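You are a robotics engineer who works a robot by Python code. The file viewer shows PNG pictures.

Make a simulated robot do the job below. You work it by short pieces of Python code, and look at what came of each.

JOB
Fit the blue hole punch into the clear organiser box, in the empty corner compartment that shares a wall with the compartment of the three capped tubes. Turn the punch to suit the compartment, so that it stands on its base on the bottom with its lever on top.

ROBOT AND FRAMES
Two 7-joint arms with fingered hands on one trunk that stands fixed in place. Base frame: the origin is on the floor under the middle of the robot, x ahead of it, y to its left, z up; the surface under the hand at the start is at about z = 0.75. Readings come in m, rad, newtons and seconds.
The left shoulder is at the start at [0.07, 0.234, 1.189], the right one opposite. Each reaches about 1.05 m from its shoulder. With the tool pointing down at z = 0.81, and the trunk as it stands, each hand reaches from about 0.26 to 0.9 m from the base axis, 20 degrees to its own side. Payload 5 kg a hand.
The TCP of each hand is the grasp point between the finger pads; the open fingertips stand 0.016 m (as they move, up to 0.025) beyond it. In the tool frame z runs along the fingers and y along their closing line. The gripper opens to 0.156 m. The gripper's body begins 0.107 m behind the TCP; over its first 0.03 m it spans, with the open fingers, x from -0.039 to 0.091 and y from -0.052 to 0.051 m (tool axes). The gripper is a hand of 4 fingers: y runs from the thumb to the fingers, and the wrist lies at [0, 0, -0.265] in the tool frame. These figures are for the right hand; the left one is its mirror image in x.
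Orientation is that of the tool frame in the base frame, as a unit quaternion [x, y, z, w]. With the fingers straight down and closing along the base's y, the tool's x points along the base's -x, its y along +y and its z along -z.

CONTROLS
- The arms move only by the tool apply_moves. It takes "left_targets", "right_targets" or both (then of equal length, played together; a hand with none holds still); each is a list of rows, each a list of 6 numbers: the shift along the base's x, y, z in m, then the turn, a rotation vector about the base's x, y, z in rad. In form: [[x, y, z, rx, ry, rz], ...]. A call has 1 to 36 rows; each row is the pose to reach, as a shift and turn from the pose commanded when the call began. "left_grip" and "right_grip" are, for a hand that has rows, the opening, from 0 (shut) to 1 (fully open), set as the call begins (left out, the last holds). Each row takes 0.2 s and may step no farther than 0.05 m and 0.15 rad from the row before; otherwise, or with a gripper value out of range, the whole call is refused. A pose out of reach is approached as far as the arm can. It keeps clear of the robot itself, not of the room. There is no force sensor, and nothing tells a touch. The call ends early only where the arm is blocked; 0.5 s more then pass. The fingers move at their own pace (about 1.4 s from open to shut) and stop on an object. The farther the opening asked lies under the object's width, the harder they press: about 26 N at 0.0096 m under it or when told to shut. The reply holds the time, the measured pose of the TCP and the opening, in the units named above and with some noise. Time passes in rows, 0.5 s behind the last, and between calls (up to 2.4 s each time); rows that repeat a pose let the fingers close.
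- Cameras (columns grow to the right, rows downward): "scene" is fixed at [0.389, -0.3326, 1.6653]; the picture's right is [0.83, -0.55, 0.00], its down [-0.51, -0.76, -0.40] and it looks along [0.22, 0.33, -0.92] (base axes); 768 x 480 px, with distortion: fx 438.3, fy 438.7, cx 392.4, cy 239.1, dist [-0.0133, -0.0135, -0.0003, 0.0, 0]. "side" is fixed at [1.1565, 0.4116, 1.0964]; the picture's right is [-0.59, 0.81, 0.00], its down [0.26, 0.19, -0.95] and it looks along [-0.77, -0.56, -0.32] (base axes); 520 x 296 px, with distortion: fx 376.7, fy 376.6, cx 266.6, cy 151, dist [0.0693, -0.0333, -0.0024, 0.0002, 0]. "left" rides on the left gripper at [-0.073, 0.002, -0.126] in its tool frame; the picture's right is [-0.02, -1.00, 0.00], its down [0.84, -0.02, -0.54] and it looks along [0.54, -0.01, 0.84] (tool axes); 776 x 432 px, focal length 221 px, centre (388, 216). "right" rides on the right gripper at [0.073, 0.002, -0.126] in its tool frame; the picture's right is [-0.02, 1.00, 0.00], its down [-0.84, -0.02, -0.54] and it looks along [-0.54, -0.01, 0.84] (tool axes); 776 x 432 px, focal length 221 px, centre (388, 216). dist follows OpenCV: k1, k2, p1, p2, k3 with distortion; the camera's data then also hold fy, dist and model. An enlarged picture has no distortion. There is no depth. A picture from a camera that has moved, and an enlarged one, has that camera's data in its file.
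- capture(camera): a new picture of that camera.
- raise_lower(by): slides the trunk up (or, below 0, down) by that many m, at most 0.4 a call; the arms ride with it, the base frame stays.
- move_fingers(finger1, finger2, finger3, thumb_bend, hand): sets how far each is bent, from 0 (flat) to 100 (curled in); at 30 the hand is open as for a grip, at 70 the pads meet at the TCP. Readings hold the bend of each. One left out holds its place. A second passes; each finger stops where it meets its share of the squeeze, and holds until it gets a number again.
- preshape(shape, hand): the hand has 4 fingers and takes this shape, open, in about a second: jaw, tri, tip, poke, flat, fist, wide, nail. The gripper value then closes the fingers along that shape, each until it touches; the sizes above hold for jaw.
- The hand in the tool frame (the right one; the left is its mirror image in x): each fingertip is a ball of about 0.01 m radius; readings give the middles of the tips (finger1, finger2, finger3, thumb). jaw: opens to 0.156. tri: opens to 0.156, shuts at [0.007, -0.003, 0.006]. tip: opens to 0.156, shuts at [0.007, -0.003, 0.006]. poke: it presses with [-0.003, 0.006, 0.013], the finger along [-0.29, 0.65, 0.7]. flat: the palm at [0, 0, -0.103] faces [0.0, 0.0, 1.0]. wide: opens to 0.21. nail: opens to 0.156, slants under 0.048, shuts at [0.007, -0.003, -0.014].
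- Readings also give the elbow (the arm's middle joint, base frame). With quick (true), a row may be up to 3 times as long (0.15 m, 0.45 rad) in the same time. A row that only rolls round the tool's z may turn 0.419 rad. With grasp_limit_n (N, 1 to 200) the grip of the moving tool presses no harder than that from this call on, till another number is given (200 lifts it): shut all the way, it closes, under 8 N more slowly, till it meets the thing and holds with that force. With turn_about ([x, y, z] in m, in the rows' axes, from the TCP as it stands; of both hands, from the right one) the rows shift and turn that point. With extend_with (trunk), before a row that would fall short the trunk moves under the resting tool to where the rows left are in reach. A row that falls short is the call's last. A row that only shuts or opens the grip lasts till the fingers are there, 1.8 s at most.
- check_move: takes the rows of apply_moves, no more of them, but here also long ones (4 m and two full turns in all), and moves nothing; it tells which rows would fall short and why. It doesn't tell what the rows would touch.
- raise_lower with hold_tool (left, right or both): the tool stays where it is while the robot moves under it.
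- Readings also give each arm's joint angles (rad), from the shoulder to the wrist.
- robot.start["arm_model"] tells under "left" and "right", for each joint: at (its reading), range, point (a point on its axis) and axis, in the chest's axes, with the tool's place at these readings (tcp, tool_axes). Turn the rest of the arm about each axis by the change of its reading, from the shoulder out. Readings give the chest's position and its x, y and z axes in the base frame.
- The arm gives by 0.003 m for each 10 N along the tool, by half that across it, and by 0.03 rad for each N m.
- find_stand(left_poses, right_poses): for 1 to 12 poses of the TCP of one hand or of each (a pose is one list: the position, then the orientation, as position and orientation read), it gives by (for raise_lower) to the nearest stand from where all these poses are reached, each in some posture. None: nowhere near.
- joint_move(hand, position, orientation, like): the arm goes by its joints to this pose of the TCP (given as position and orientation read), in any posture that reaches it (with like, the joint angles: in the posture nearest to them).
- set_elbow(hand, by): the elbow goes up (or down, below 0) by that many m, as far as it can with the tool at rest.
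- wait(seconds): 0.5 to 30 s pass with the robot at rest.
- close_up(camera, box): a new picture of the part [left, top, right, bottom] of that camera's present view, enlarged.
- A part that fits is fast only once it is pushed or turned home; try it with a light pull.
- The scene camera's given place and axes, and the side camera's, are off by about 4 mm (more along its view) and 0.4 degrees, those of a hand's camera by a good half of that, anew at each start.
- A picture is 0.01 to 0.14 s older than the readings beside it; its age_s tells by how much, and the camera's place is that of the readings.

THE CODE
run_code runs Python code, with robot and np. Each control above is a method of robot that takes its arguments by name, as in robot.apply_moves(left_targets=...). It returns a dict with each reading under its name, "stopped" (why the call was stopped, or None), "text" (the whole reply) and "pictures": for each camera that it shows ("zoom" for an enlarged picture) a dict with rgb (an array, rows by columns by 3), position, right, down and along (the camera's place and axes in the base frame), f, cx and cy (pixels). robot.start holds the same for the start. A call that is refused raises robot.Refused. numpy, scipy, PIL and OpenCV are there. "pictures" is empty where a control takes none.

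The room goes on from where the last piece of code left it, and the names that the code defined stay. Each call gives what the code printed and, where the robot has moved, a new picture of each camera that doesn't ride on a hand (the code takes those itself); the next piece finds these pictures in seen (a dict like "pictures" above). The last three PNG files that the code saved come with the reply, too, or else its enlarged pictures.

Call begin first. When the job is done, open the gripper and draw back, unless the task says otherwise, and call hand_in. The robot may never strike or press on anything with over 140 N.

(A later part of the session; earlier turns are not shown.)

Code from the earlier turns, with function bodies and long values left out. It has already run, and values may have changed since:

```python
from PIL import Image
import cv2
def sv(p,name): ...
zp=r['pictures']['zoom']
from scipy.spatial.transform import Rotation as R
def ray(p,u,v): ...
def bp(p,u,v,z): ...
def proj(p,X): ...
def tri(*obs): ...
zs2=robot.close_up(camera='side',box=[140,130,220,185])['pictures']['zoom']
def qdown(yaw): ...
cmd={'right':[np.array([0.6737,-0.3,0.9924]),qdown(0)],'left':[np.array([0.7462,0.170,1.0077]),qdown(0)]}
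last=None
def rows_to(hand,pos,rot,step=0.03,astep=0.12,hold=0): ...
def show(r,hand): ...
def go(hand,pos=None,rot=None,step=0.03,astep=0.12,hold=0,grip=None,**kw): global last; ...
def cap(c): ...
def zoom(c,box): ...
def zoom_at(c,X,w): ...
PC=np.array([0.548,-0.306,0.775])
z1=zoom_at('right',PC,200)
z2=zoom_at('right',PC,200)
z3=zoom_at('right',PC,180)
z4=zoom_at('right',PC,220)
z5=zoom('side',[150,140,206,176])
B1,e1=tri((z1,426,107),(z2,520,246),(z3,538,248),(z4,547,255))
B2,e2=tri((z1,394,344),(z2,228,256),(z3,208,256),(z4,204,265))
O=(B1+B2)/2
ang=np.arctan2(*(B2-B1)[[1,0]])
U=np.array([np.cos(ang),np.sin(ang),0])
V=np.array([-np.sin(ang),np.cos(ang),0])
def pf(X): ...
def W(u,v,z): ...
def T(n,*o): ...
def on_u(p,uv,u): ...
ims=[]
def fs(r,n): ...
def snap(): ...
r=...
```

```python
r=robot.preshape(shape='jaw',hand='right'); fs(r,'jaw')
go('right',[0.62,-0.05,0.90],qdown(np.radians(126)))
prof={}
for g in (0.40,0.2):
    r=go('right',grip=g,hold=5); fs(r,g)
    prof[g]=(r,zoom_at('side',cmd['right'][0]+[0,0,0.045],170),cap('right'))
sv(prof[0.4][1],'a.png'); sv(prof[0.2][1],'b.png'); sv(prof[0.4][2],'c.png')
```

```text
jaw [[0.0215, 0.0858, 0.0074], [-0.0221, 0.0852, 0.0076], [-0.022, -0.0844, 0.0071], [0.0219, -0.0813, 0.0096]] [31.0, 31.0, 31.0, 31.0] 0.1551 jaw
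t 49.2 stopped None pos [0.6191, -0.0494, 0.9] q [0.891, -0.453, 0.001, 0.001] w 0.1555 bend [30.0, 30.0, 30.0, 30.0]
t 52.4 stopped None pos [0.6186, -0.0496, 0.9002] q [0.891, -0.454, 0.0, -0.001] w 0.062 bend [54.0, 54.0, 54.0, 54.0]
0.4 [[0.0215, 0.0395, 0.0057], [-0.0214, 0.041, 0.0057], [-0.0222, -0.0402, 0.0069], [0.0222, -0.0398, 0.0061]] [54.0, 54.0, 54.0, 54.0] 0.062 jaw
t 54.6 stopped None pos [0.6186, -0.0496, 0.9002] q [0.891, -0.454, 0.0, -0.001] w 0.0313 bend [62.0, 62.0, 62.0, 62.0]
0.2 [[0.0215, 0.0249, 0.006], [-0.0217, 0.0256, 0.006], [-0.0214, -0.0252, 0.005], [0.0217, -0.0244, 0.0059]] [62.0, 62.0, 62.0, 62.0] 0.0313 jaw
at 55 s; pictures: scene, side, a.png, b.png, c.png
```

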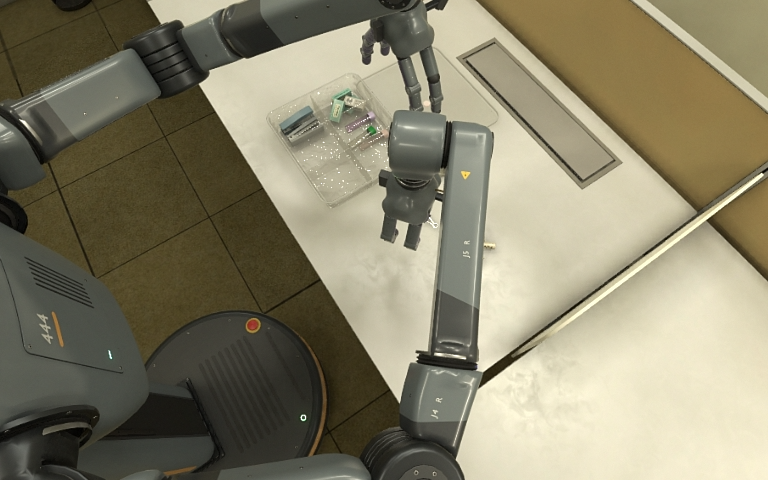

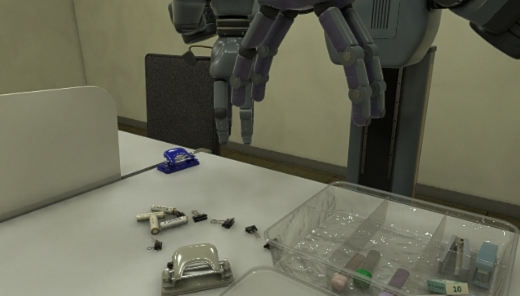

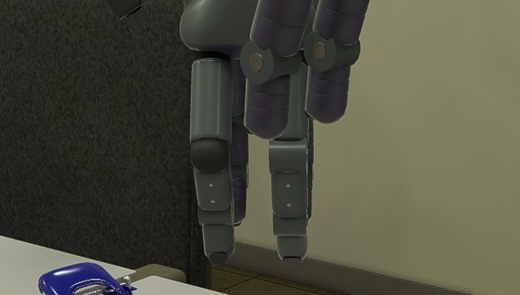

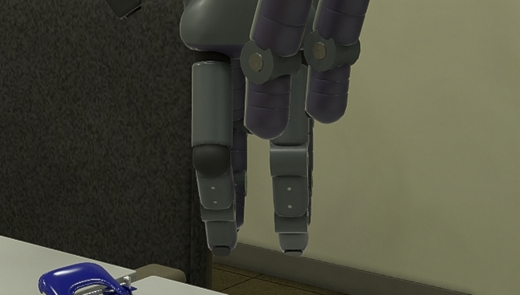

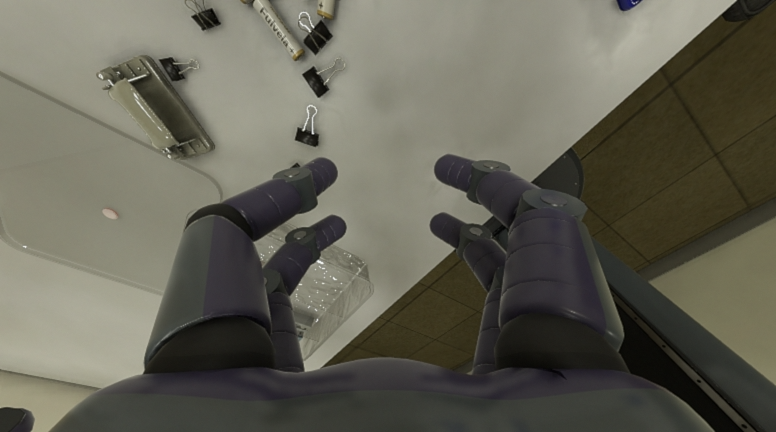

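```python
go('right',[0.60,-0.12,0.92],qdown(np.radians(44)))
go('left',[0.665,0.18,0.90])
CC=np.array([0.705,0.178,0.78])
l1=zoom_at('left',CC,300); sv(l1,'c.png')
go('left',[0.665,0.30,0.92])
for g in (0.2,0.40):
    r=go('right',grip=g,hold=5); fs(r,g)
    prof[g]=(r,zoom_at('side',cmd['right'][0]+[0,0,0.04],150),cap('right'))
sv(prof[0.4][1],'a.png'); sv(prof[0.2][1],'b.png'); sv(l1,'c.png')
```

```text
t 57.4 stopped None pos [0.6001, -0.122, 0.9198] q [-0.371, 0.929, 0.0, 0.001] w 0.0313 bend [62.0, 62.0, 62.0, 62.0]
t 58.9 stopped None pos [0.665, 0.1788, 0.9016] q [0.001, 1.0, 0.0, 0.001] w 0.156 bend [30.0, 30.0, 30.0, 30.0]
t 60.4 stopped None pos [0.6635, 0.3011, 0.92] q [0.001, 1.0, 0.0, 0.0] w 0.156 bend [30.0, 30.0, 30.0, 30.0]
t 61.7 stopped None pos [0.6002, -0.1197, 0.92] q [-0.373, 0.928, -0.001, 0.0] w 0.0313 bend [62.0, 62.0, 62.0, 62.0]
0.2 [[0.0215, 0.0249, 0.006], [-0.0217, 0.0256, 0.006], [-0.0214, -0.0252, 0.005], [0.0217, -0.0244, 0.0059]] [62.0, 62.0, 62.0, 62.0] 0.0313 jaw
t 63.5 stopped None pos [0.6002, -0.1197, 0.92] q [-0.373, 0.928, -0.001, 0.0] w 0.0628 bend [54.0, 54.0, 54.0, 54.0]
0.4 [[0.0203, 0.0411, 0.0061], [-0.022, 0.0413, 0.0072], [-0.0215, -0.0409, 0.0071], [0.0222, -0.041, 0.0056]] [54.0, 54.0, 54.0, 54.0] 0.0628 jaw
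at 64 s; pictures: scene, side, a.png, b.png, c.png
```

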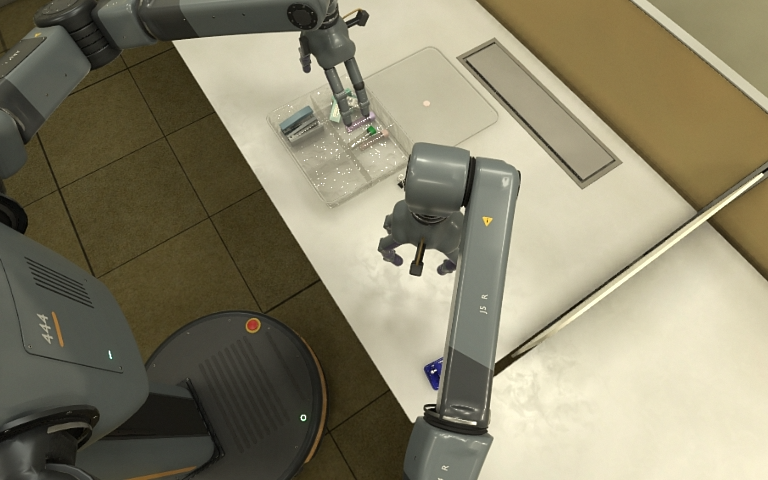

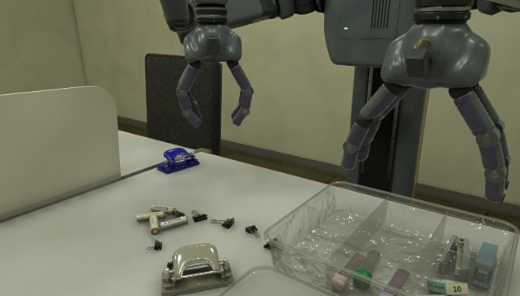

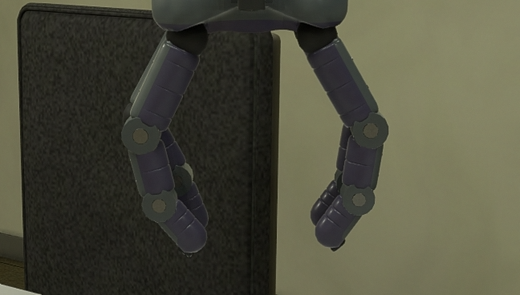

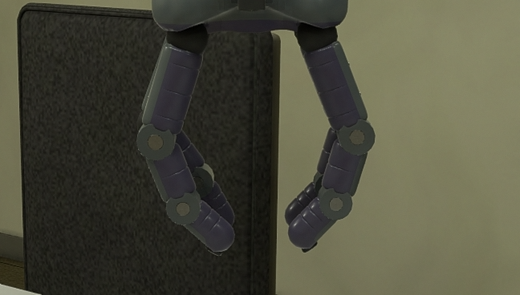

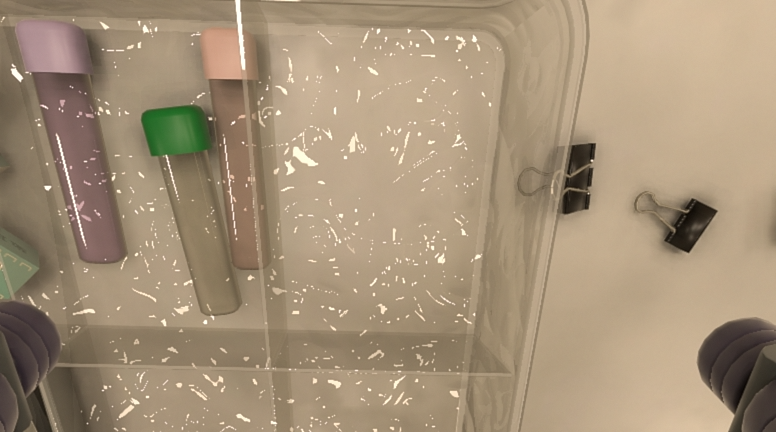

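```python
go('right',[0.56,-0.20,0.92],qdown(np.radians(82)))
go('left',[0.72,0.19,0.89]); l2=zoom_at('left',CC,330); sv(l2,'a.png')
go('left',[0.79,0.17,0.88]); l3=zoom_at('left',CC,260); sv(l3,'b.png')
go('left',[0.76,0.21,0.88]); l4=zoom_at('left',CC,280); sv(l4,'c.png')
```

```text
t 65.1 stopped None pos [0.5592, -0.2, 0.9198] q [-0.656, 0.755, -0.001, 0.002] w 0.0627 bend [54.0, 54.0, 54.0, 54.0]
t 66.6 stopped None pos [0.7201, 0.191, 0.8885] q [0.001, 1.0, 0.001, -0.001] w 0.156 bend [30.0, 30.0, 30.0, 30.0]
t 67.7 stopped None pos [0.7886, 0.1719, 0.8811] q [0.001, 1.0, 0.0, -0.001] w 0.156 bend [30.0, 30.0, 30.0, 30.0]
t 68.5 stopped None pos [0.76, 0.2102, 0.88] q [0.0, 1.0, 0.0, 0.002] w 0.156 bend [30.0, 30.0, 30.0, 30.0]
at 68 s; pictures: scene, side, a.png, b.png, c.png
```

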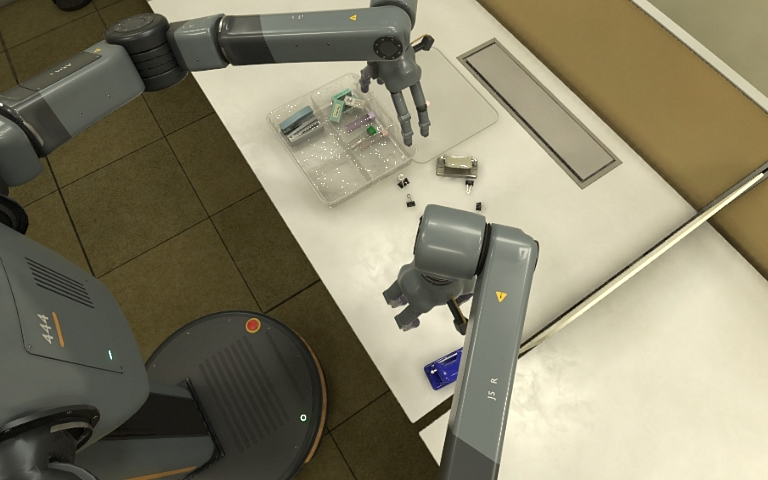

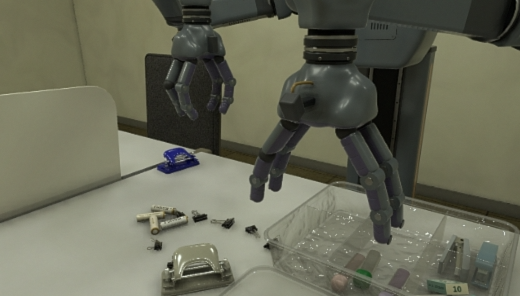

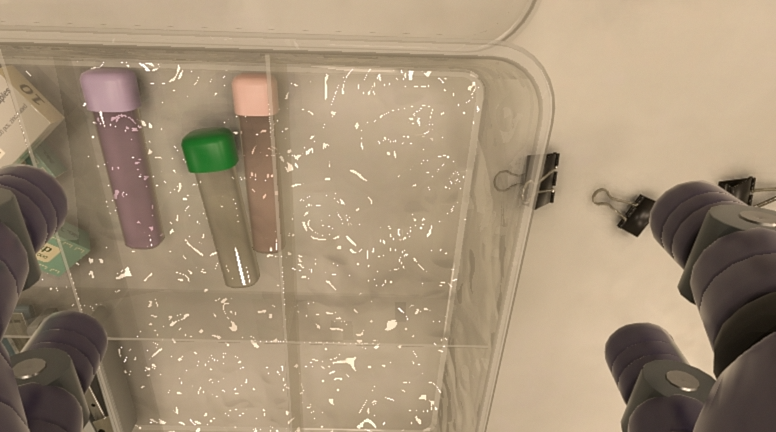

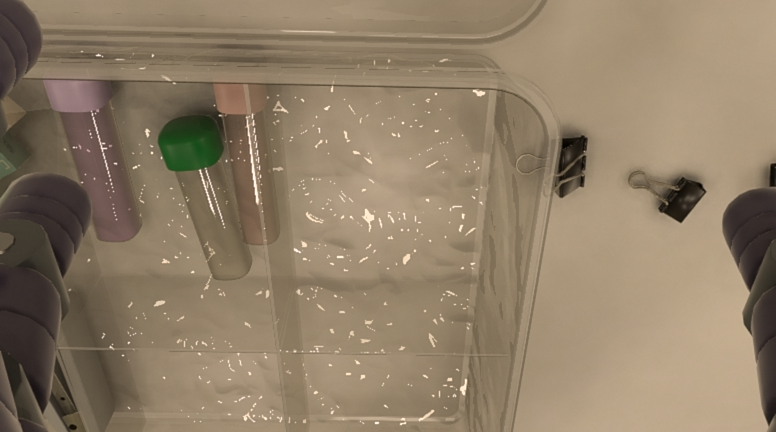

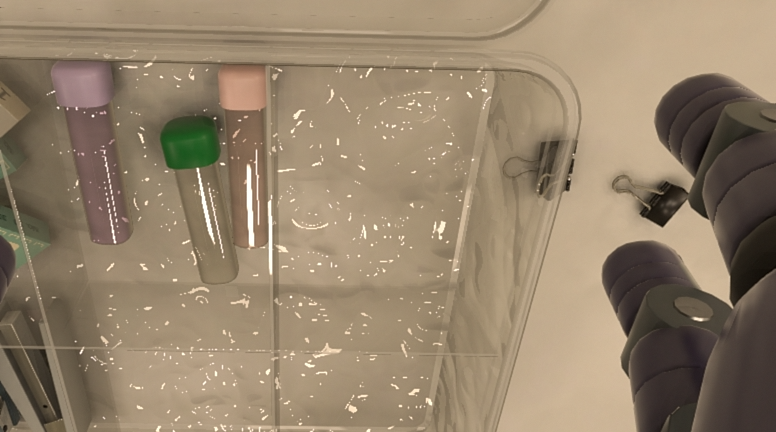

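```python
def TT(n,*o): X,e=tri(*o); print(n,X,e); return X
TT('cross top',(l1,271,369),(l2,286,343),(l3,278,352),(l4,275,349))
TT('long end',(l1,513,375),(l2,490,347),(l3,506,355),(l4,501,355))
TT('green cap',(l1,175,130),(l2,210,150),(l3,190,143),(l4,190,142))
def planes(n,obs):
    # line through two pixels in each picture
    N=[];c=[]
    for p,a,b in obs:
        o,d1=ray(p,*a);_,d2=ray(p,*b); nn=np.cross(d1,d2);nn/=np.linalg.norm(nn);N.append(nn);c.append(nn@o)
    return np.array(N),np.array(c)
def line_at(n,obs,axis,val):
    N,c=planes(n,obs); idx=[i for i in range(3) if i!=axis]
    s=np.linalg.lstsq(N[:,idx],c-N[:,axis]*val,rcond=None)[0]; print(n,'xyz'[axis],val,s,N[:,idx]@s-(c-N[:,axis]*val))
line_at('far rim inner',[(l2,(270,53),(470,57)),(l3,(270,82),(480,90)),(l4,(270,65),(490,70))],1,0.18)
line_at('far rim outer',[(l2,(270,44),(470,46)),(l3,(270,66),(480,71)),(l4,(270,50),(490,55))],1,0.18)
line_at('side rim outer',[(l1,(588,40),(524,420)),(l2,(552,120),(487,420)),(l3,(561,150),(516,420)),(l4,(578,130),(499,420))],0,0.70)
line_at('cross div top',[(l1,(238,5),(271,369)),(l2,(268,55),(286,343)),(l3,(243,100),(278,352)),(l4,(269,68),(275,349))],0,0.70)
for n,p,uvs in [('l1',l1,[(480,30),(300,28),(502,60),(476,330),(400,333),(285,328),(265,30)]),('l2',l2,[(460,70),(300,68),(480,100),(452,295),(380,295),(295,292)]),('l4',l4,[(487,90),(452,290),(380,290)])]:
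    for uv in uvs: print(n,uv,bp(p,*uv,0.753))
def enh(p,name,s=1.0):
    g=cv2.cvtColor(p['rgb'],cv2.COLOR_RGB2GRAY); g=cv2.createCLAHE(4.0,(4,4)).apply(cv2.GaussianBlur(g,(0,0),0.8))
    Image.fromarray(cv2.resize(g,None,fx=s,fy=s,interpolation=cv2.INTER_CUBIC)).save(name)
enh(l1,'a.png',1.5);enh(l2,'b.png',1.5)
```

```text
cross top [0.6486 0.2253 0.8034] [0.0007, 0.0015, 0.0004, 0.0008]
long end [0.6491 0.1252 0.8042] [0.0006, 0.0011, 0.0007, 0.0002]
green cap [0.731  0.2613 0.7668] [0.0006, 0.0008, 0.001, 0.0006]
far rim inner y 0.18 [0.7749 0.8047] [-0.0001 -0.0002  0.0003]
far rim outer y 0.18 [0.7774 0.7959] [-0.0001 -0.0002  0.0003]
side rim outer x 0.7 [0.1159 0.7985] [-0.0002 -0.0009  0.0006  0.0004]
cross div top x 0.7 [0.2256 0.8031] [ 0.0003 -0.0006  0.      0.0002]
l1 (480, 30) [0.7665 0.1451 0.753 ]
l1 (300, 28) [0.7653 0.213  0.753 ]
l1 (502, 60) [0.7576 0.1355 0.753 ]
l1 (476, 330) [0.6516 0.1331 0.753 ]
l1 (400, 333) [0.6492 0.1701 0.753 ]
l1 (285, 328) [0.6502 0.2261 0.753 ]
l1 (265, 30) [0.7643 0.2263 0.753 ]
l2 (460, 70) [0.7649 0.1472 0.753 ]
l2 (300, 68) [0.764  0.2198 0.753 ]
l2 (480, 100) [0.7525 0.1362 0.753 ]
l2 (452, 295) [0.6482 0.1366 0.753 ]
l2 (380, 295) [0.6472 0.1782 0.753 ]
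l2 (295, 292) [0.6479 0.2271 0.753 ]
l4 (487, 90) [0.7517 0.1372 0.753 ]
l4 (452, 290) [0.6466 0.1366 0.753 ]
l4 (380, 290) [0.6458 0.1738 0.753 ]
at 68 s; pictures: a.png, b.png
```

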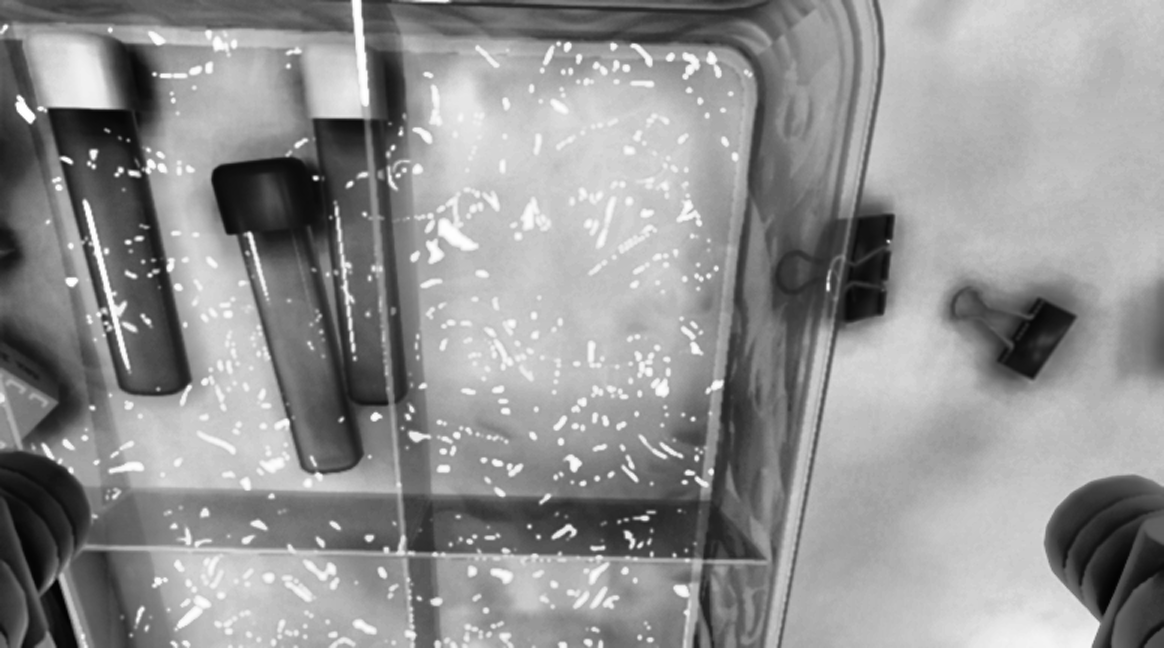

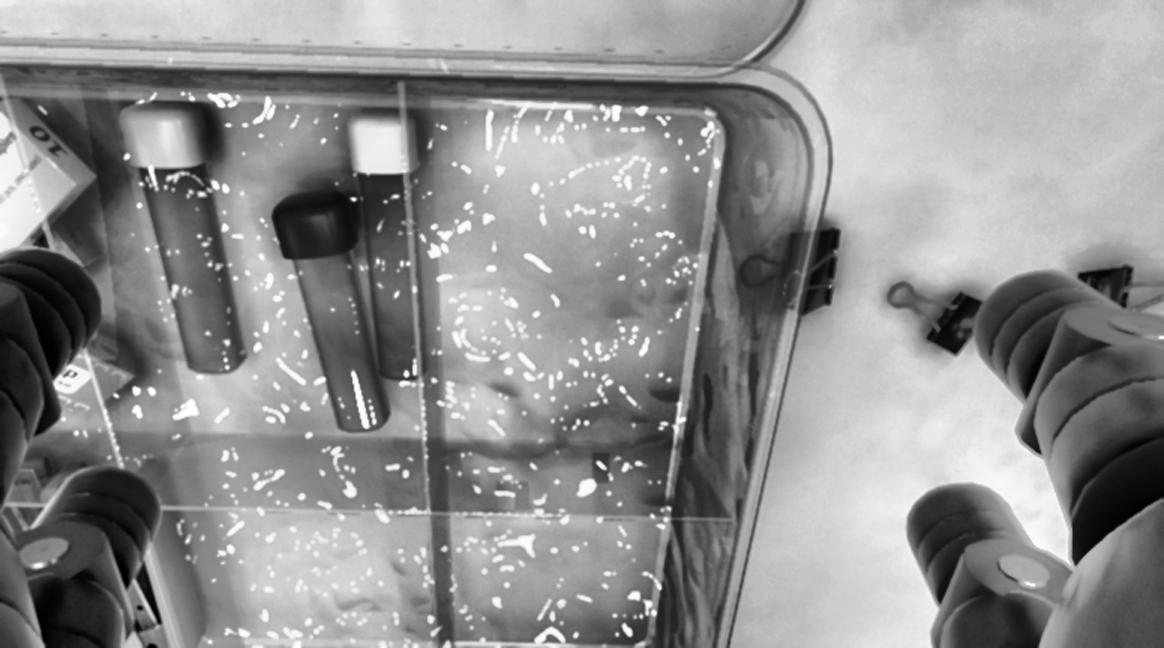

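```python
go('left',[0.76,0.25,0.95])
def chk(hand,pos,rot):
    p0,r0=cmd[hand]; d=np.array(pos)-p0; rv=(rot*r0.inv()).as_rotvec()
    print(robot.check_move(**{hand+'_targets':[[float(x) for x in (*(d*k),*(rv*k))] for k in (0.25,0.5,0.75,1)]})['text'])
def qt(yaw,tilt): return R.from_rotvec([0,0,np.radians(yaw)])*R.from_rotvec([0,np.radians(tilt),0])*R.from_quat([0,1,0,0])
for yaw,tilt in [(85,25),(70,25),(55,25),(70,10)]:
    print(yaw,tilt,qt(yaw,tilt).as_matrix()[:,2]); chk('left',[0.70,0.52,0.88],qt(yaw,tilt))
print(last['left_joint angles'],last['right_joint angles'])
```

```text
t 69.5 stopped None pos [0.7602, 0.2501, 0.9501] q [0.0, 1.0, -0.002, 0.0] w 0.156 bend [30.0, 30.0, 30.0, 30.0]
85 25 [-0.0368 -0.421  -0.9063]
every row is in reach
left fingertips at the last pose, as now bent (base frame): [[0.614, 0.546, 0.866], [0.61, 0.506, 0.884], [0.785, 0.491, 0.884], [0.789, 0.53, 0.866]]
70 25 [-0.1445 -0.3971 -0.9063]
every row is in reach
left fingertips at the last pose, as now bent (base frame): [[0.623, 0.567, 0.866], [0.609, 0.53, 0.884], [0.775, 0.469, 0.884], [0.788, 0.507, 0.866]]
55 25 [-0.2424 -0.3462 -0.9063]
left hand would fall short: row 4 (row 4: the arm is stretched; short by 0.01 m and 0.035 rad; no clear posture reaches the last pose from here; it does with the tool turned by [0.052, -0.244, 0.07] rad about the base axes; with extend_with the robot looks for a place from which the rows are in reach)
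left fingertips at the last pose, as now bent (base frame): [[0.638, 0.585, 0.866], [0.615, 0.553, 0.884], [0.759, 0.452, 0.884], [0.782, 0.484, 0.866]]
70 10 [-0.0594 -0.1632 -0.9848]
every row is in reach
left fingertips at the last pose, as now bent (base frame): [[0.624, 0.57, 0.871], [0.609, 0.529, 0.878], [0.775, 0.469, 0.878], [0.79, 0.51, 0.871]]
[1.316, 0.621, -1.126, 1.33, 1.293, -1.799, 2.201] [1.157, 0.981, -1.089, 1.799, -1.765, 1.747, 0.89]
at 69 s; pictures: scene, side
```

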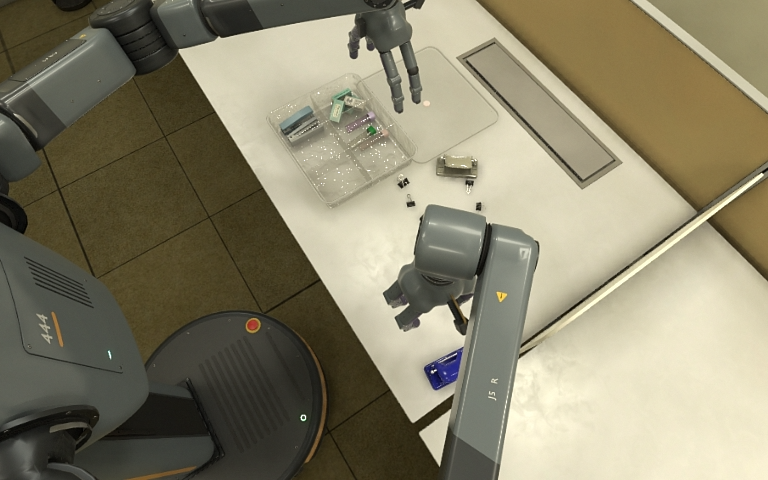

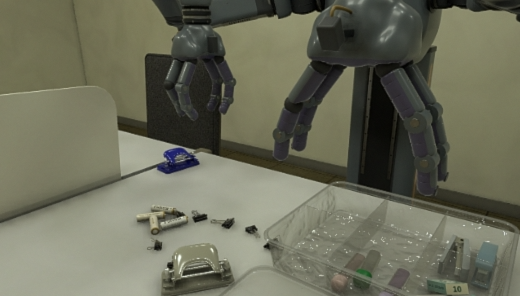

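```python
go('left',[0.70,0.36,0.97],qt(25,0))
sv(cap('left'),'a.png')
```

```text
t 70.9 stopped None pos [0.6997, 0.3614, 0.9696] q [-0.218, 0.976, 0.001, 0.002] w 0.156 bend [30.0, 30.0, 30.0, 30.0]
at 71 s; pictures: scene, side, a.png
```

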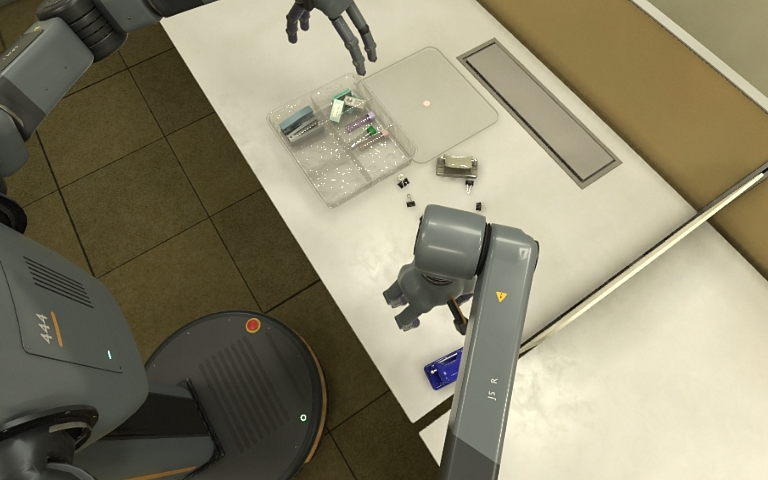

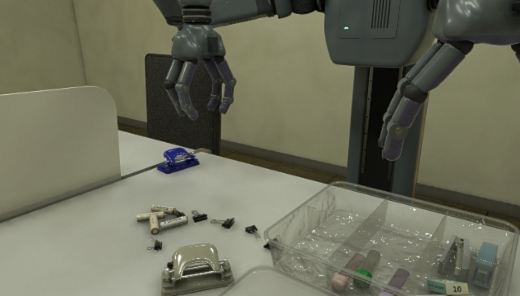

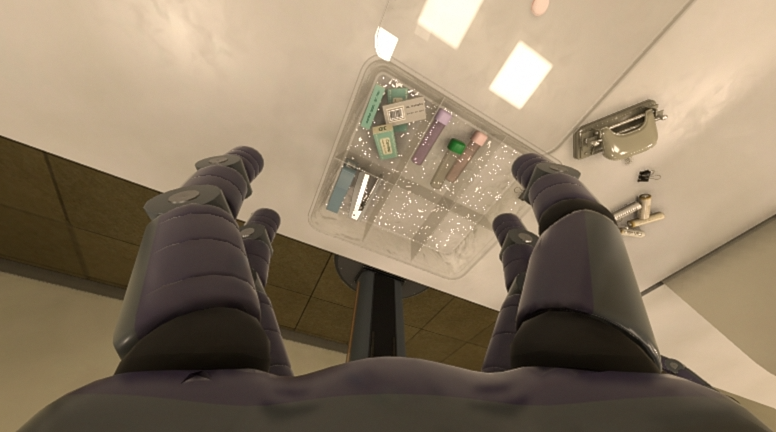

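```python
go('left',[0.70,0.52,0.93],qt(85,25))
go('left',[0.70,0.52,0.87])
r=robot.move_fingers(finger1=46,thumb_bend=46,finger2=65,finger3=65,hand='right'); fs(r,'pre')
GY=np.degrees(ang)+90
G=W(-0.3,9,44)
go('right',G+[0,0,0.11],qt(GY,0))
r=go('right',G+[0,0,0.03],step=0.02,hold=2); fs(r,'above')
a=zoom_at('right',W(0,-8,35),260); sv(a,'a.png')
b=zoom_at('side',W(0,-8,45),80); sv(b,'b.png')
c=zoom_at('left',CC,200); sv(c,'c.png')
def tips(r,hand='right'):
    return np.array(r[hand+'_position'])+R.from_quat(r[hand+'_orientation']).apply(np.array(r[hand+'_fingertips']))
for t in tips(r): print(pf(t))
print(proj(a,B1),proj(a,B2))
```

```text
t 74.0 stopped None pos [0.7013, 0.5202, 0.9304] q [-0.661, 0.719, -0.145, -0.161] w 0.156 bend [30.0, 30.0, 30.0, 30.0]
t 75.0 stopped None pos [0.7005, 0.5196, 0.8714] q [-0.66, 0.719, -0.144, -0.162] w 0.156 bend [30.0, 30.0, 30.0, 30.0]
pre [[0.0217, 0.0552, 0.0066], [-0.023, 0.0201, 0.006], [-0.0218, -0.0204, 0.0067], [0.0217, -0.0568, 0.0061]] [46.0, 65.0, 65.0, 46.0] 0.0979 fingers
t 77.4 stopped None pos [0.5534, -0.2909, 0.9022] q [-0.655, 0.756, -0.001, 0.001] w 0.0979 bend [46.0, 65.0, 65.0, 46.0]
t 78.8 stopped None pos [0.5541, -0.29, 0.8237] q [-0.655, 0.756, -0.001, 0.001] w 0.0979 bend [46.0, 65.0, 65.0, 46.0]
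above [[0.0217, 0.0552, 0.0066], [-0.023, 0.0201, 0.006], [-0.0218, -0.0204, 0.0067], [0.0217, -0.0568, 0.0061]] [46.0, 65.0, 65.0, 46.0] 0.0979 fingers
[-55.2 -12.4  66.9]
[-19.8  32.1  67.6]
[20.7 30.7 67.1]
[ 56.8 -13.   67.8]
[538.0859 235.1124] [241.9852 243.3393]
at 79 s; pictures: scene, side, a.png, b.png, c.png
```

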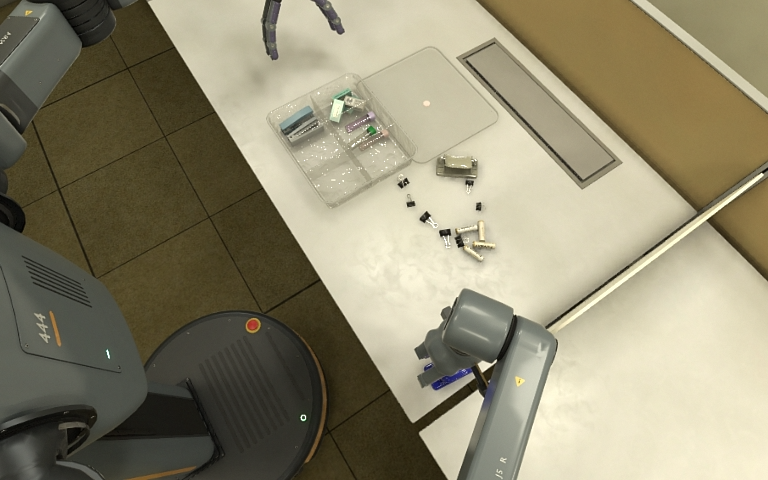

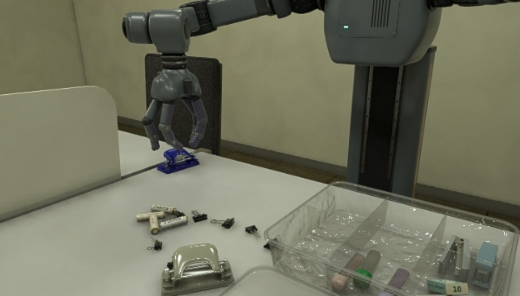

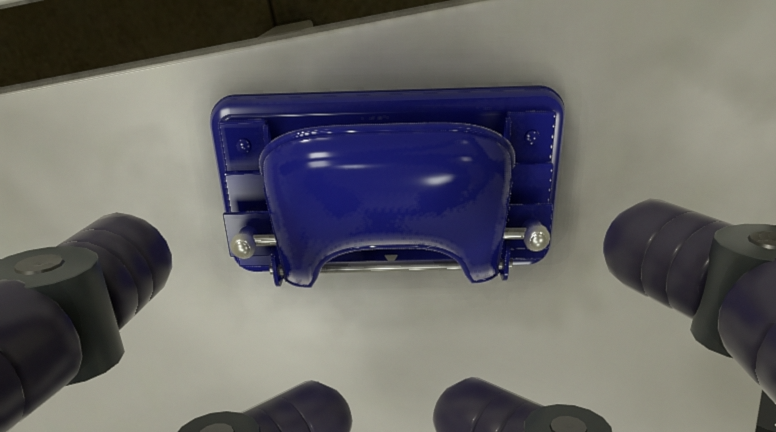

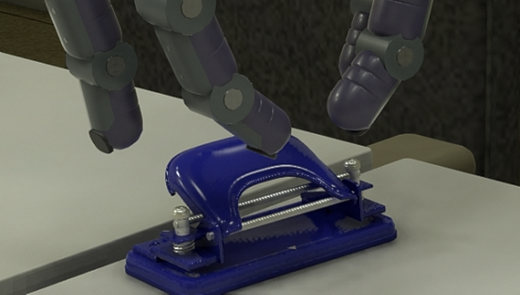

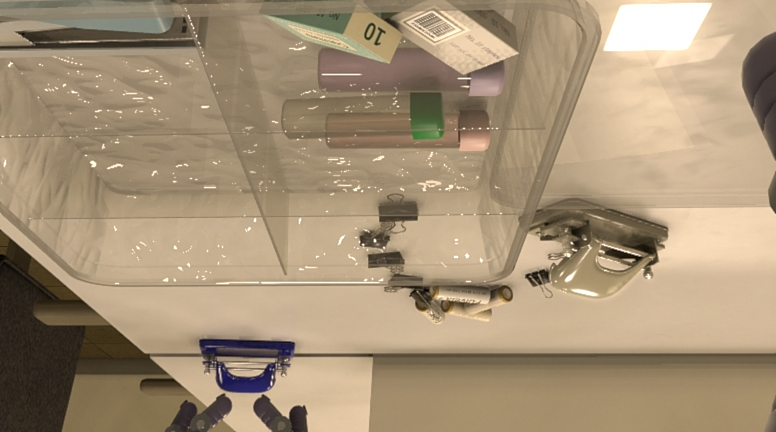

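```python
G=W(-0.3,8,44)
r=go('right',G,step=0.01,hold=2)
r=robot.move_fingers(finger1=52,thumb_bend=52,hand='right'); fs(r,'near')
for t in tips(r): print(pf(t))
def views(X,wl=60,ws=70,wr=260):
    a=zoom_at('right',X,wr); sv(a,'a.png')
    b=zoom_at('side',X,ws); sv(b,'b.png')
    c=zoom_at('left',X,wl); c2=Image.fromarray(c['rgb'][::-1,::-1]); c2.save('c.png')
    return a,b,c
va,vb,vc=views(W(0,-8,35))
```

```text
t 80.0 stopped None pos [0.5538, -0.2905, 0.7944] q [-0.655, 0.756, -0.001, 0.001] w 0.0979 bend [46.0, 65.0, 65.0, 46.0]
near [[0.0218, 0.0448, 0.0072], [-0.023, 0.0201, 0.006], [-0.0218, -0.0204, 0.0067], [0.0218, -0.0453, 0.006]] [52.0, 65.0, 65.0, 52.0] 0.0749 fingers
[-45.1 -13.4  37.1]
[-20.2  31.2  38.3]
[20.3 29.8 37.8]
[ 44.9 -13.9  38.5]
at 81 s; pictures: scene, side, a.png, b.png, c.png
```

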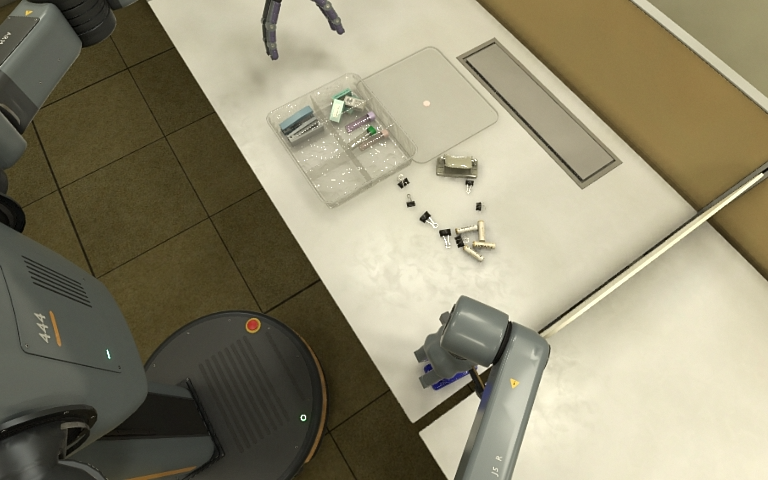

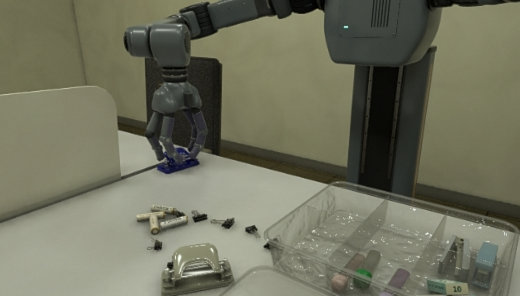

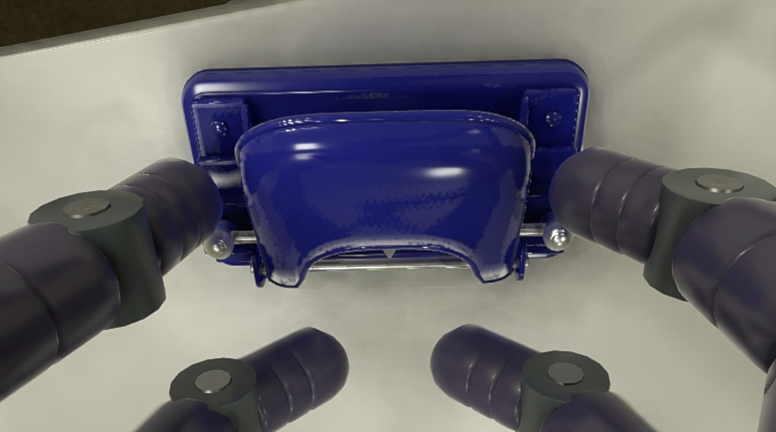

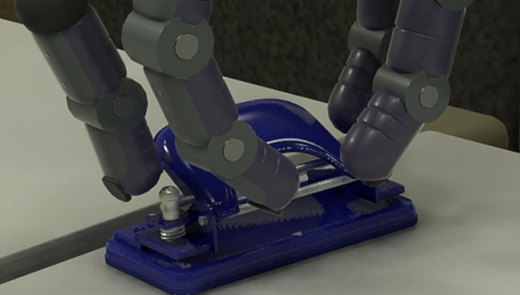

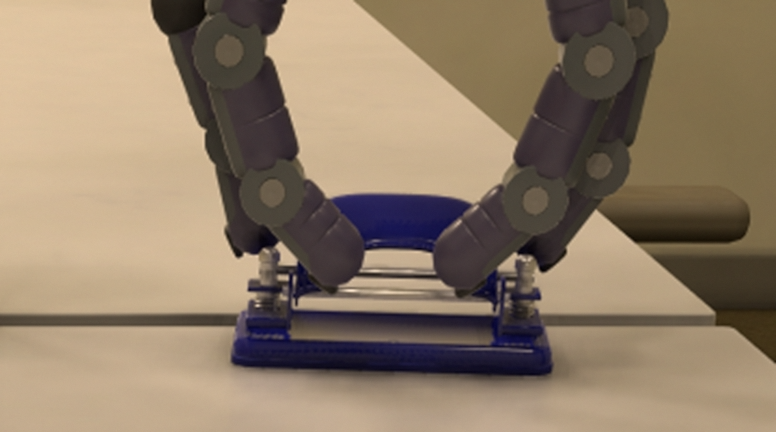

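```python
def on_v(p,uv,v,flip=False):
    if flip: uv=(p['rgb'].shape[1]-1-uv[0],p['rgb'].shape[0]-1-uv[1])
    o,d=ray(p,*uv); t=(v/1000-(o-O)@V)/(d@V); return pf(o+t*d)
for n,uv,v in [('base rear bottom L',(240,368),18),('base rear bottom R',(545,374),18),('tip3',(333,255),30),('tip2',(466,258),30),('pin top',(269,247),0),('pin top',(526,254),0),('top',(400,193),-22),('arch',(400,243),0),('rod',(400,294),14)]:
    print(n,on_v(vc,uv,v,True))
for t in tips(r): print(pf(t),proj(va,t),proj(vb,t))
go('right',G+[0,0,0.05],step=0.02,hold=2)
va,vb,vc=views(W(0,-8,30),wl=45,ws=55)
```

```text
base rear bottom L [44.7 18.  -6.3]
base rear bottom R [-50.8  18.   -5. ]
tip3 [17.6 30.  30.6]
tip2 [-22.7  30.   30.9]
pin top [37.5 -0.  26.8]
pin top [-42.8  -0.   27. ]
top [ -3.  -22.   40.1]
arch [-3.4 -0.  29.1]
rod [-4.  14.  16.7]
[-45.1 -13.4  37.1] [601.0682 190.6532] [357.1807 108.568 ]
[-20.2  31.2  38.3] [474.2796 368.8193] [373.5878 149.5098]
[20.3 29.8 37.8] [309.8538 366.4347] [270.3847 178.7592]
[ 44.9 -13.9  38.5] [172.4802 202.4814] [133.5643 164.1452]
t 82.0 stopped None pos [0.5529, -0.2896, 0.8437] q [-0.655, 0.756, -0.001, 0.002] w 0.0749 bend [52.0, 65.0, 65.0, 52.0]
at 82 s; pictures: scene, side, a.png, b.png, c.png
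```

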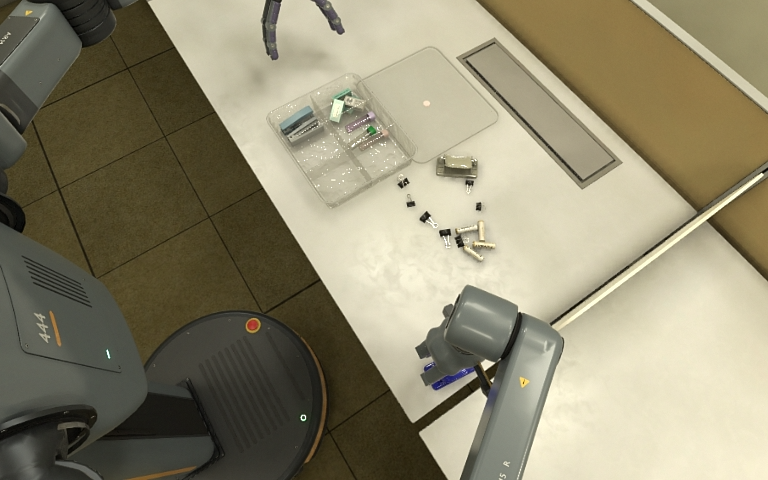

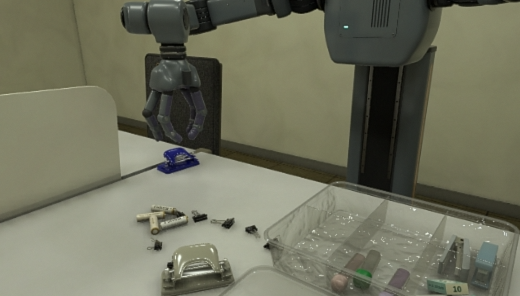

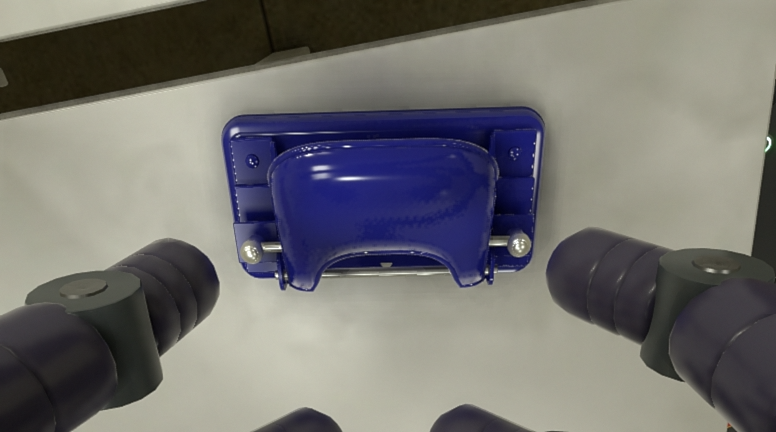

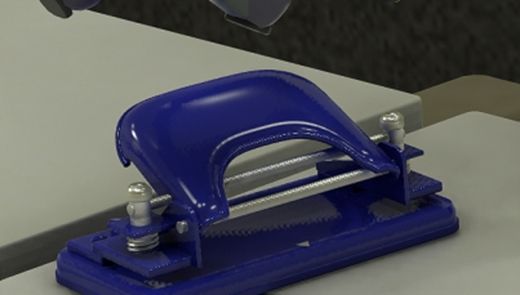

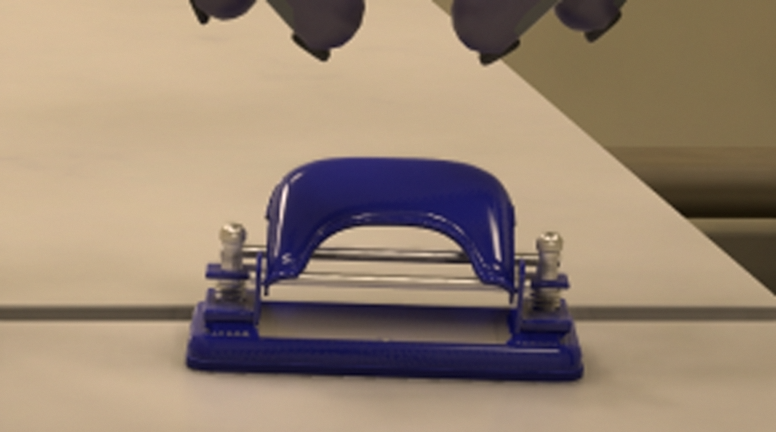

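```python
G=W(-0.3,7.5,44)
r=go('right',G,step=0.012,hold=2)
r=robot.move_fingers(finger1=59,thumb_bend=59,hand='right'); fs(r,'grip')
for t in tips(r): print(pf(t))
r=robot.wait(seconds=0.6); fs(r,'grip')
g0=zoom_at('right',W(0,-8,35),260)
r=go('right',G+[0,0,0.012],step=0.004,hold=3); fs(r,'lift')
va,vb,vc=views(W(0,-8,35),wl=55,ws=70)
```

```text
t 83.5 stopped None pos [0.5525, -0.2908, 0.7952] q [-0.658, 0.753, 0.0, 0.0] w 0.0749 bend [52.0, 65.0, 65.0, 52.0]
grip [[0.021, 0.0377, 0.0063], [-0.023, 0.0201, 0.006], [-0.0218, -0.0204, 0.0067], [0.0226, -0.0227, 0.0044]] [55.0, 65.0, 65.0, 62.0] 0.0454 fingers
[-36.9 -13.3  40.7]
[-19.5  30.8  40.9]
[21.  29.7 40.3]
[ 23.5 -14.7  42.7]
grip [[0.021, 0.0377, 0.0063], [-0.023, 0.0201, 0.006], [-0.0218, -0.0204, 0.0067], [0.0226, -0.0227, 0.0044]] [56.0, 65.0, 65.0, 62.0] 0.0455 fingers
t 86.5 stopped None pos [0.554, -0.2913, 0.8058] q [-0.658, 0.753, 0.001, 0.0] w 0.0454 bend [55.0, 65.0, 65.0, 62.0]
lift [[0.0219, 0.0385, 0.0082], [-0.023, 0.0201, 0.006], [-0.0218, -0.0204, 0.0067], [0.0221, -0.0219, 0.0043]] [55.0, 65.0, 65.0, 62.0] 0.0454 fingers
at 87 s; pictures: scene, side, a.png, b.png, c.png
```

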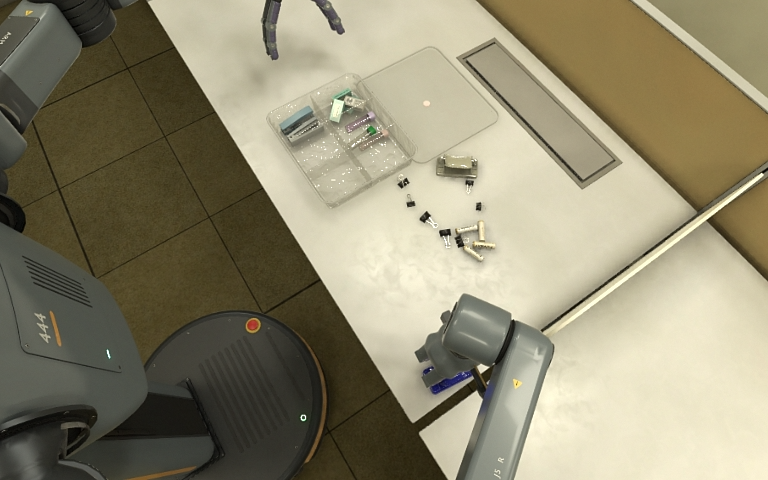

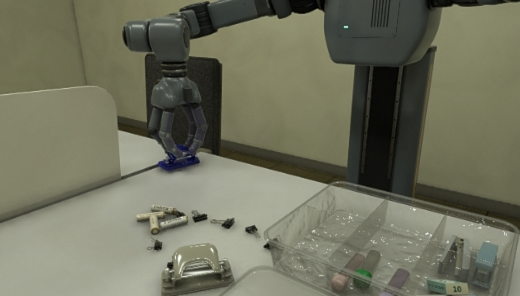

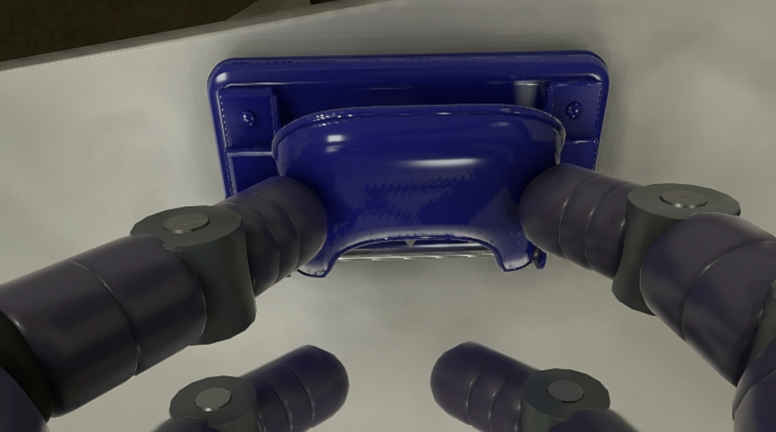

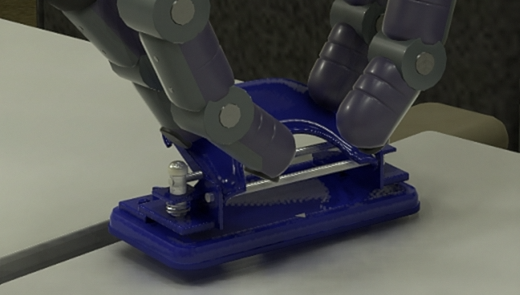

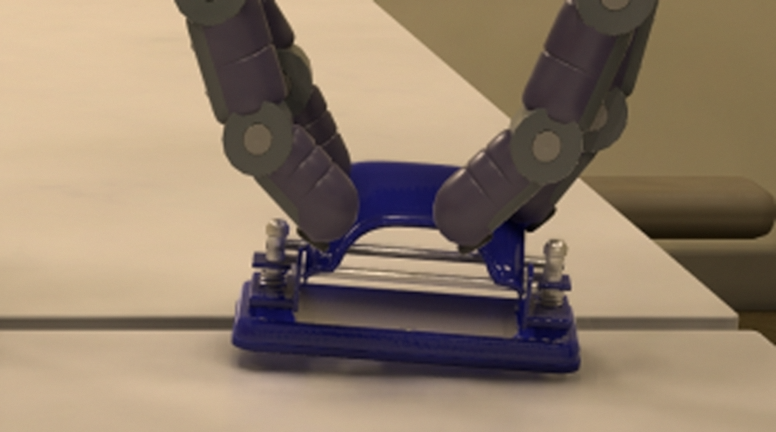

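```python
v0=va
r=go('right',G+[0,0,0.024],step=0.004,hold=3); fs(r,'lift')
r=robot.wait(seconds=2); fs(r,'wait')
va,vb,vc=views(W(0,-8,47),wl=55,ws=70)
Image.fromarray(np.vstack([g0['rgb'],va['rgb']])).save('a.png'); sv(vb,'b.png'); Image.fromarray(vc['rgb'][::-1,::-1]).save('c.png')
```

```text
t 87.8 stopped None pos [0.5529, -0.2901, 0.8193] q [-0.658, 0.753, 0.001, 0.0] w 0.0454 bend [55.0, 65.0, 65.0, 62.0]
lift [[0.0219, 0.0385, 0.0082], [-0.023, 0.0201, 0.006], [-0.0218, -0.0204, 0.0067], [0.0221, -0.0219, 0.0043]] [55.0, 65.0, 65.0, 62.0] 0.0454 fingers
wait [[0.0219, 0.0385, 0.0082], [-0.023, 0.0201, 0.006], [-0.0218, -0.0204, 0.0067], [0.0221, -0.0219, 0.0043]] [55.0, 65.0, 65.0, 62.0] 0.0454 fingers
at 90 s; pictures: scene, side, a.png, b.png, c.png
```

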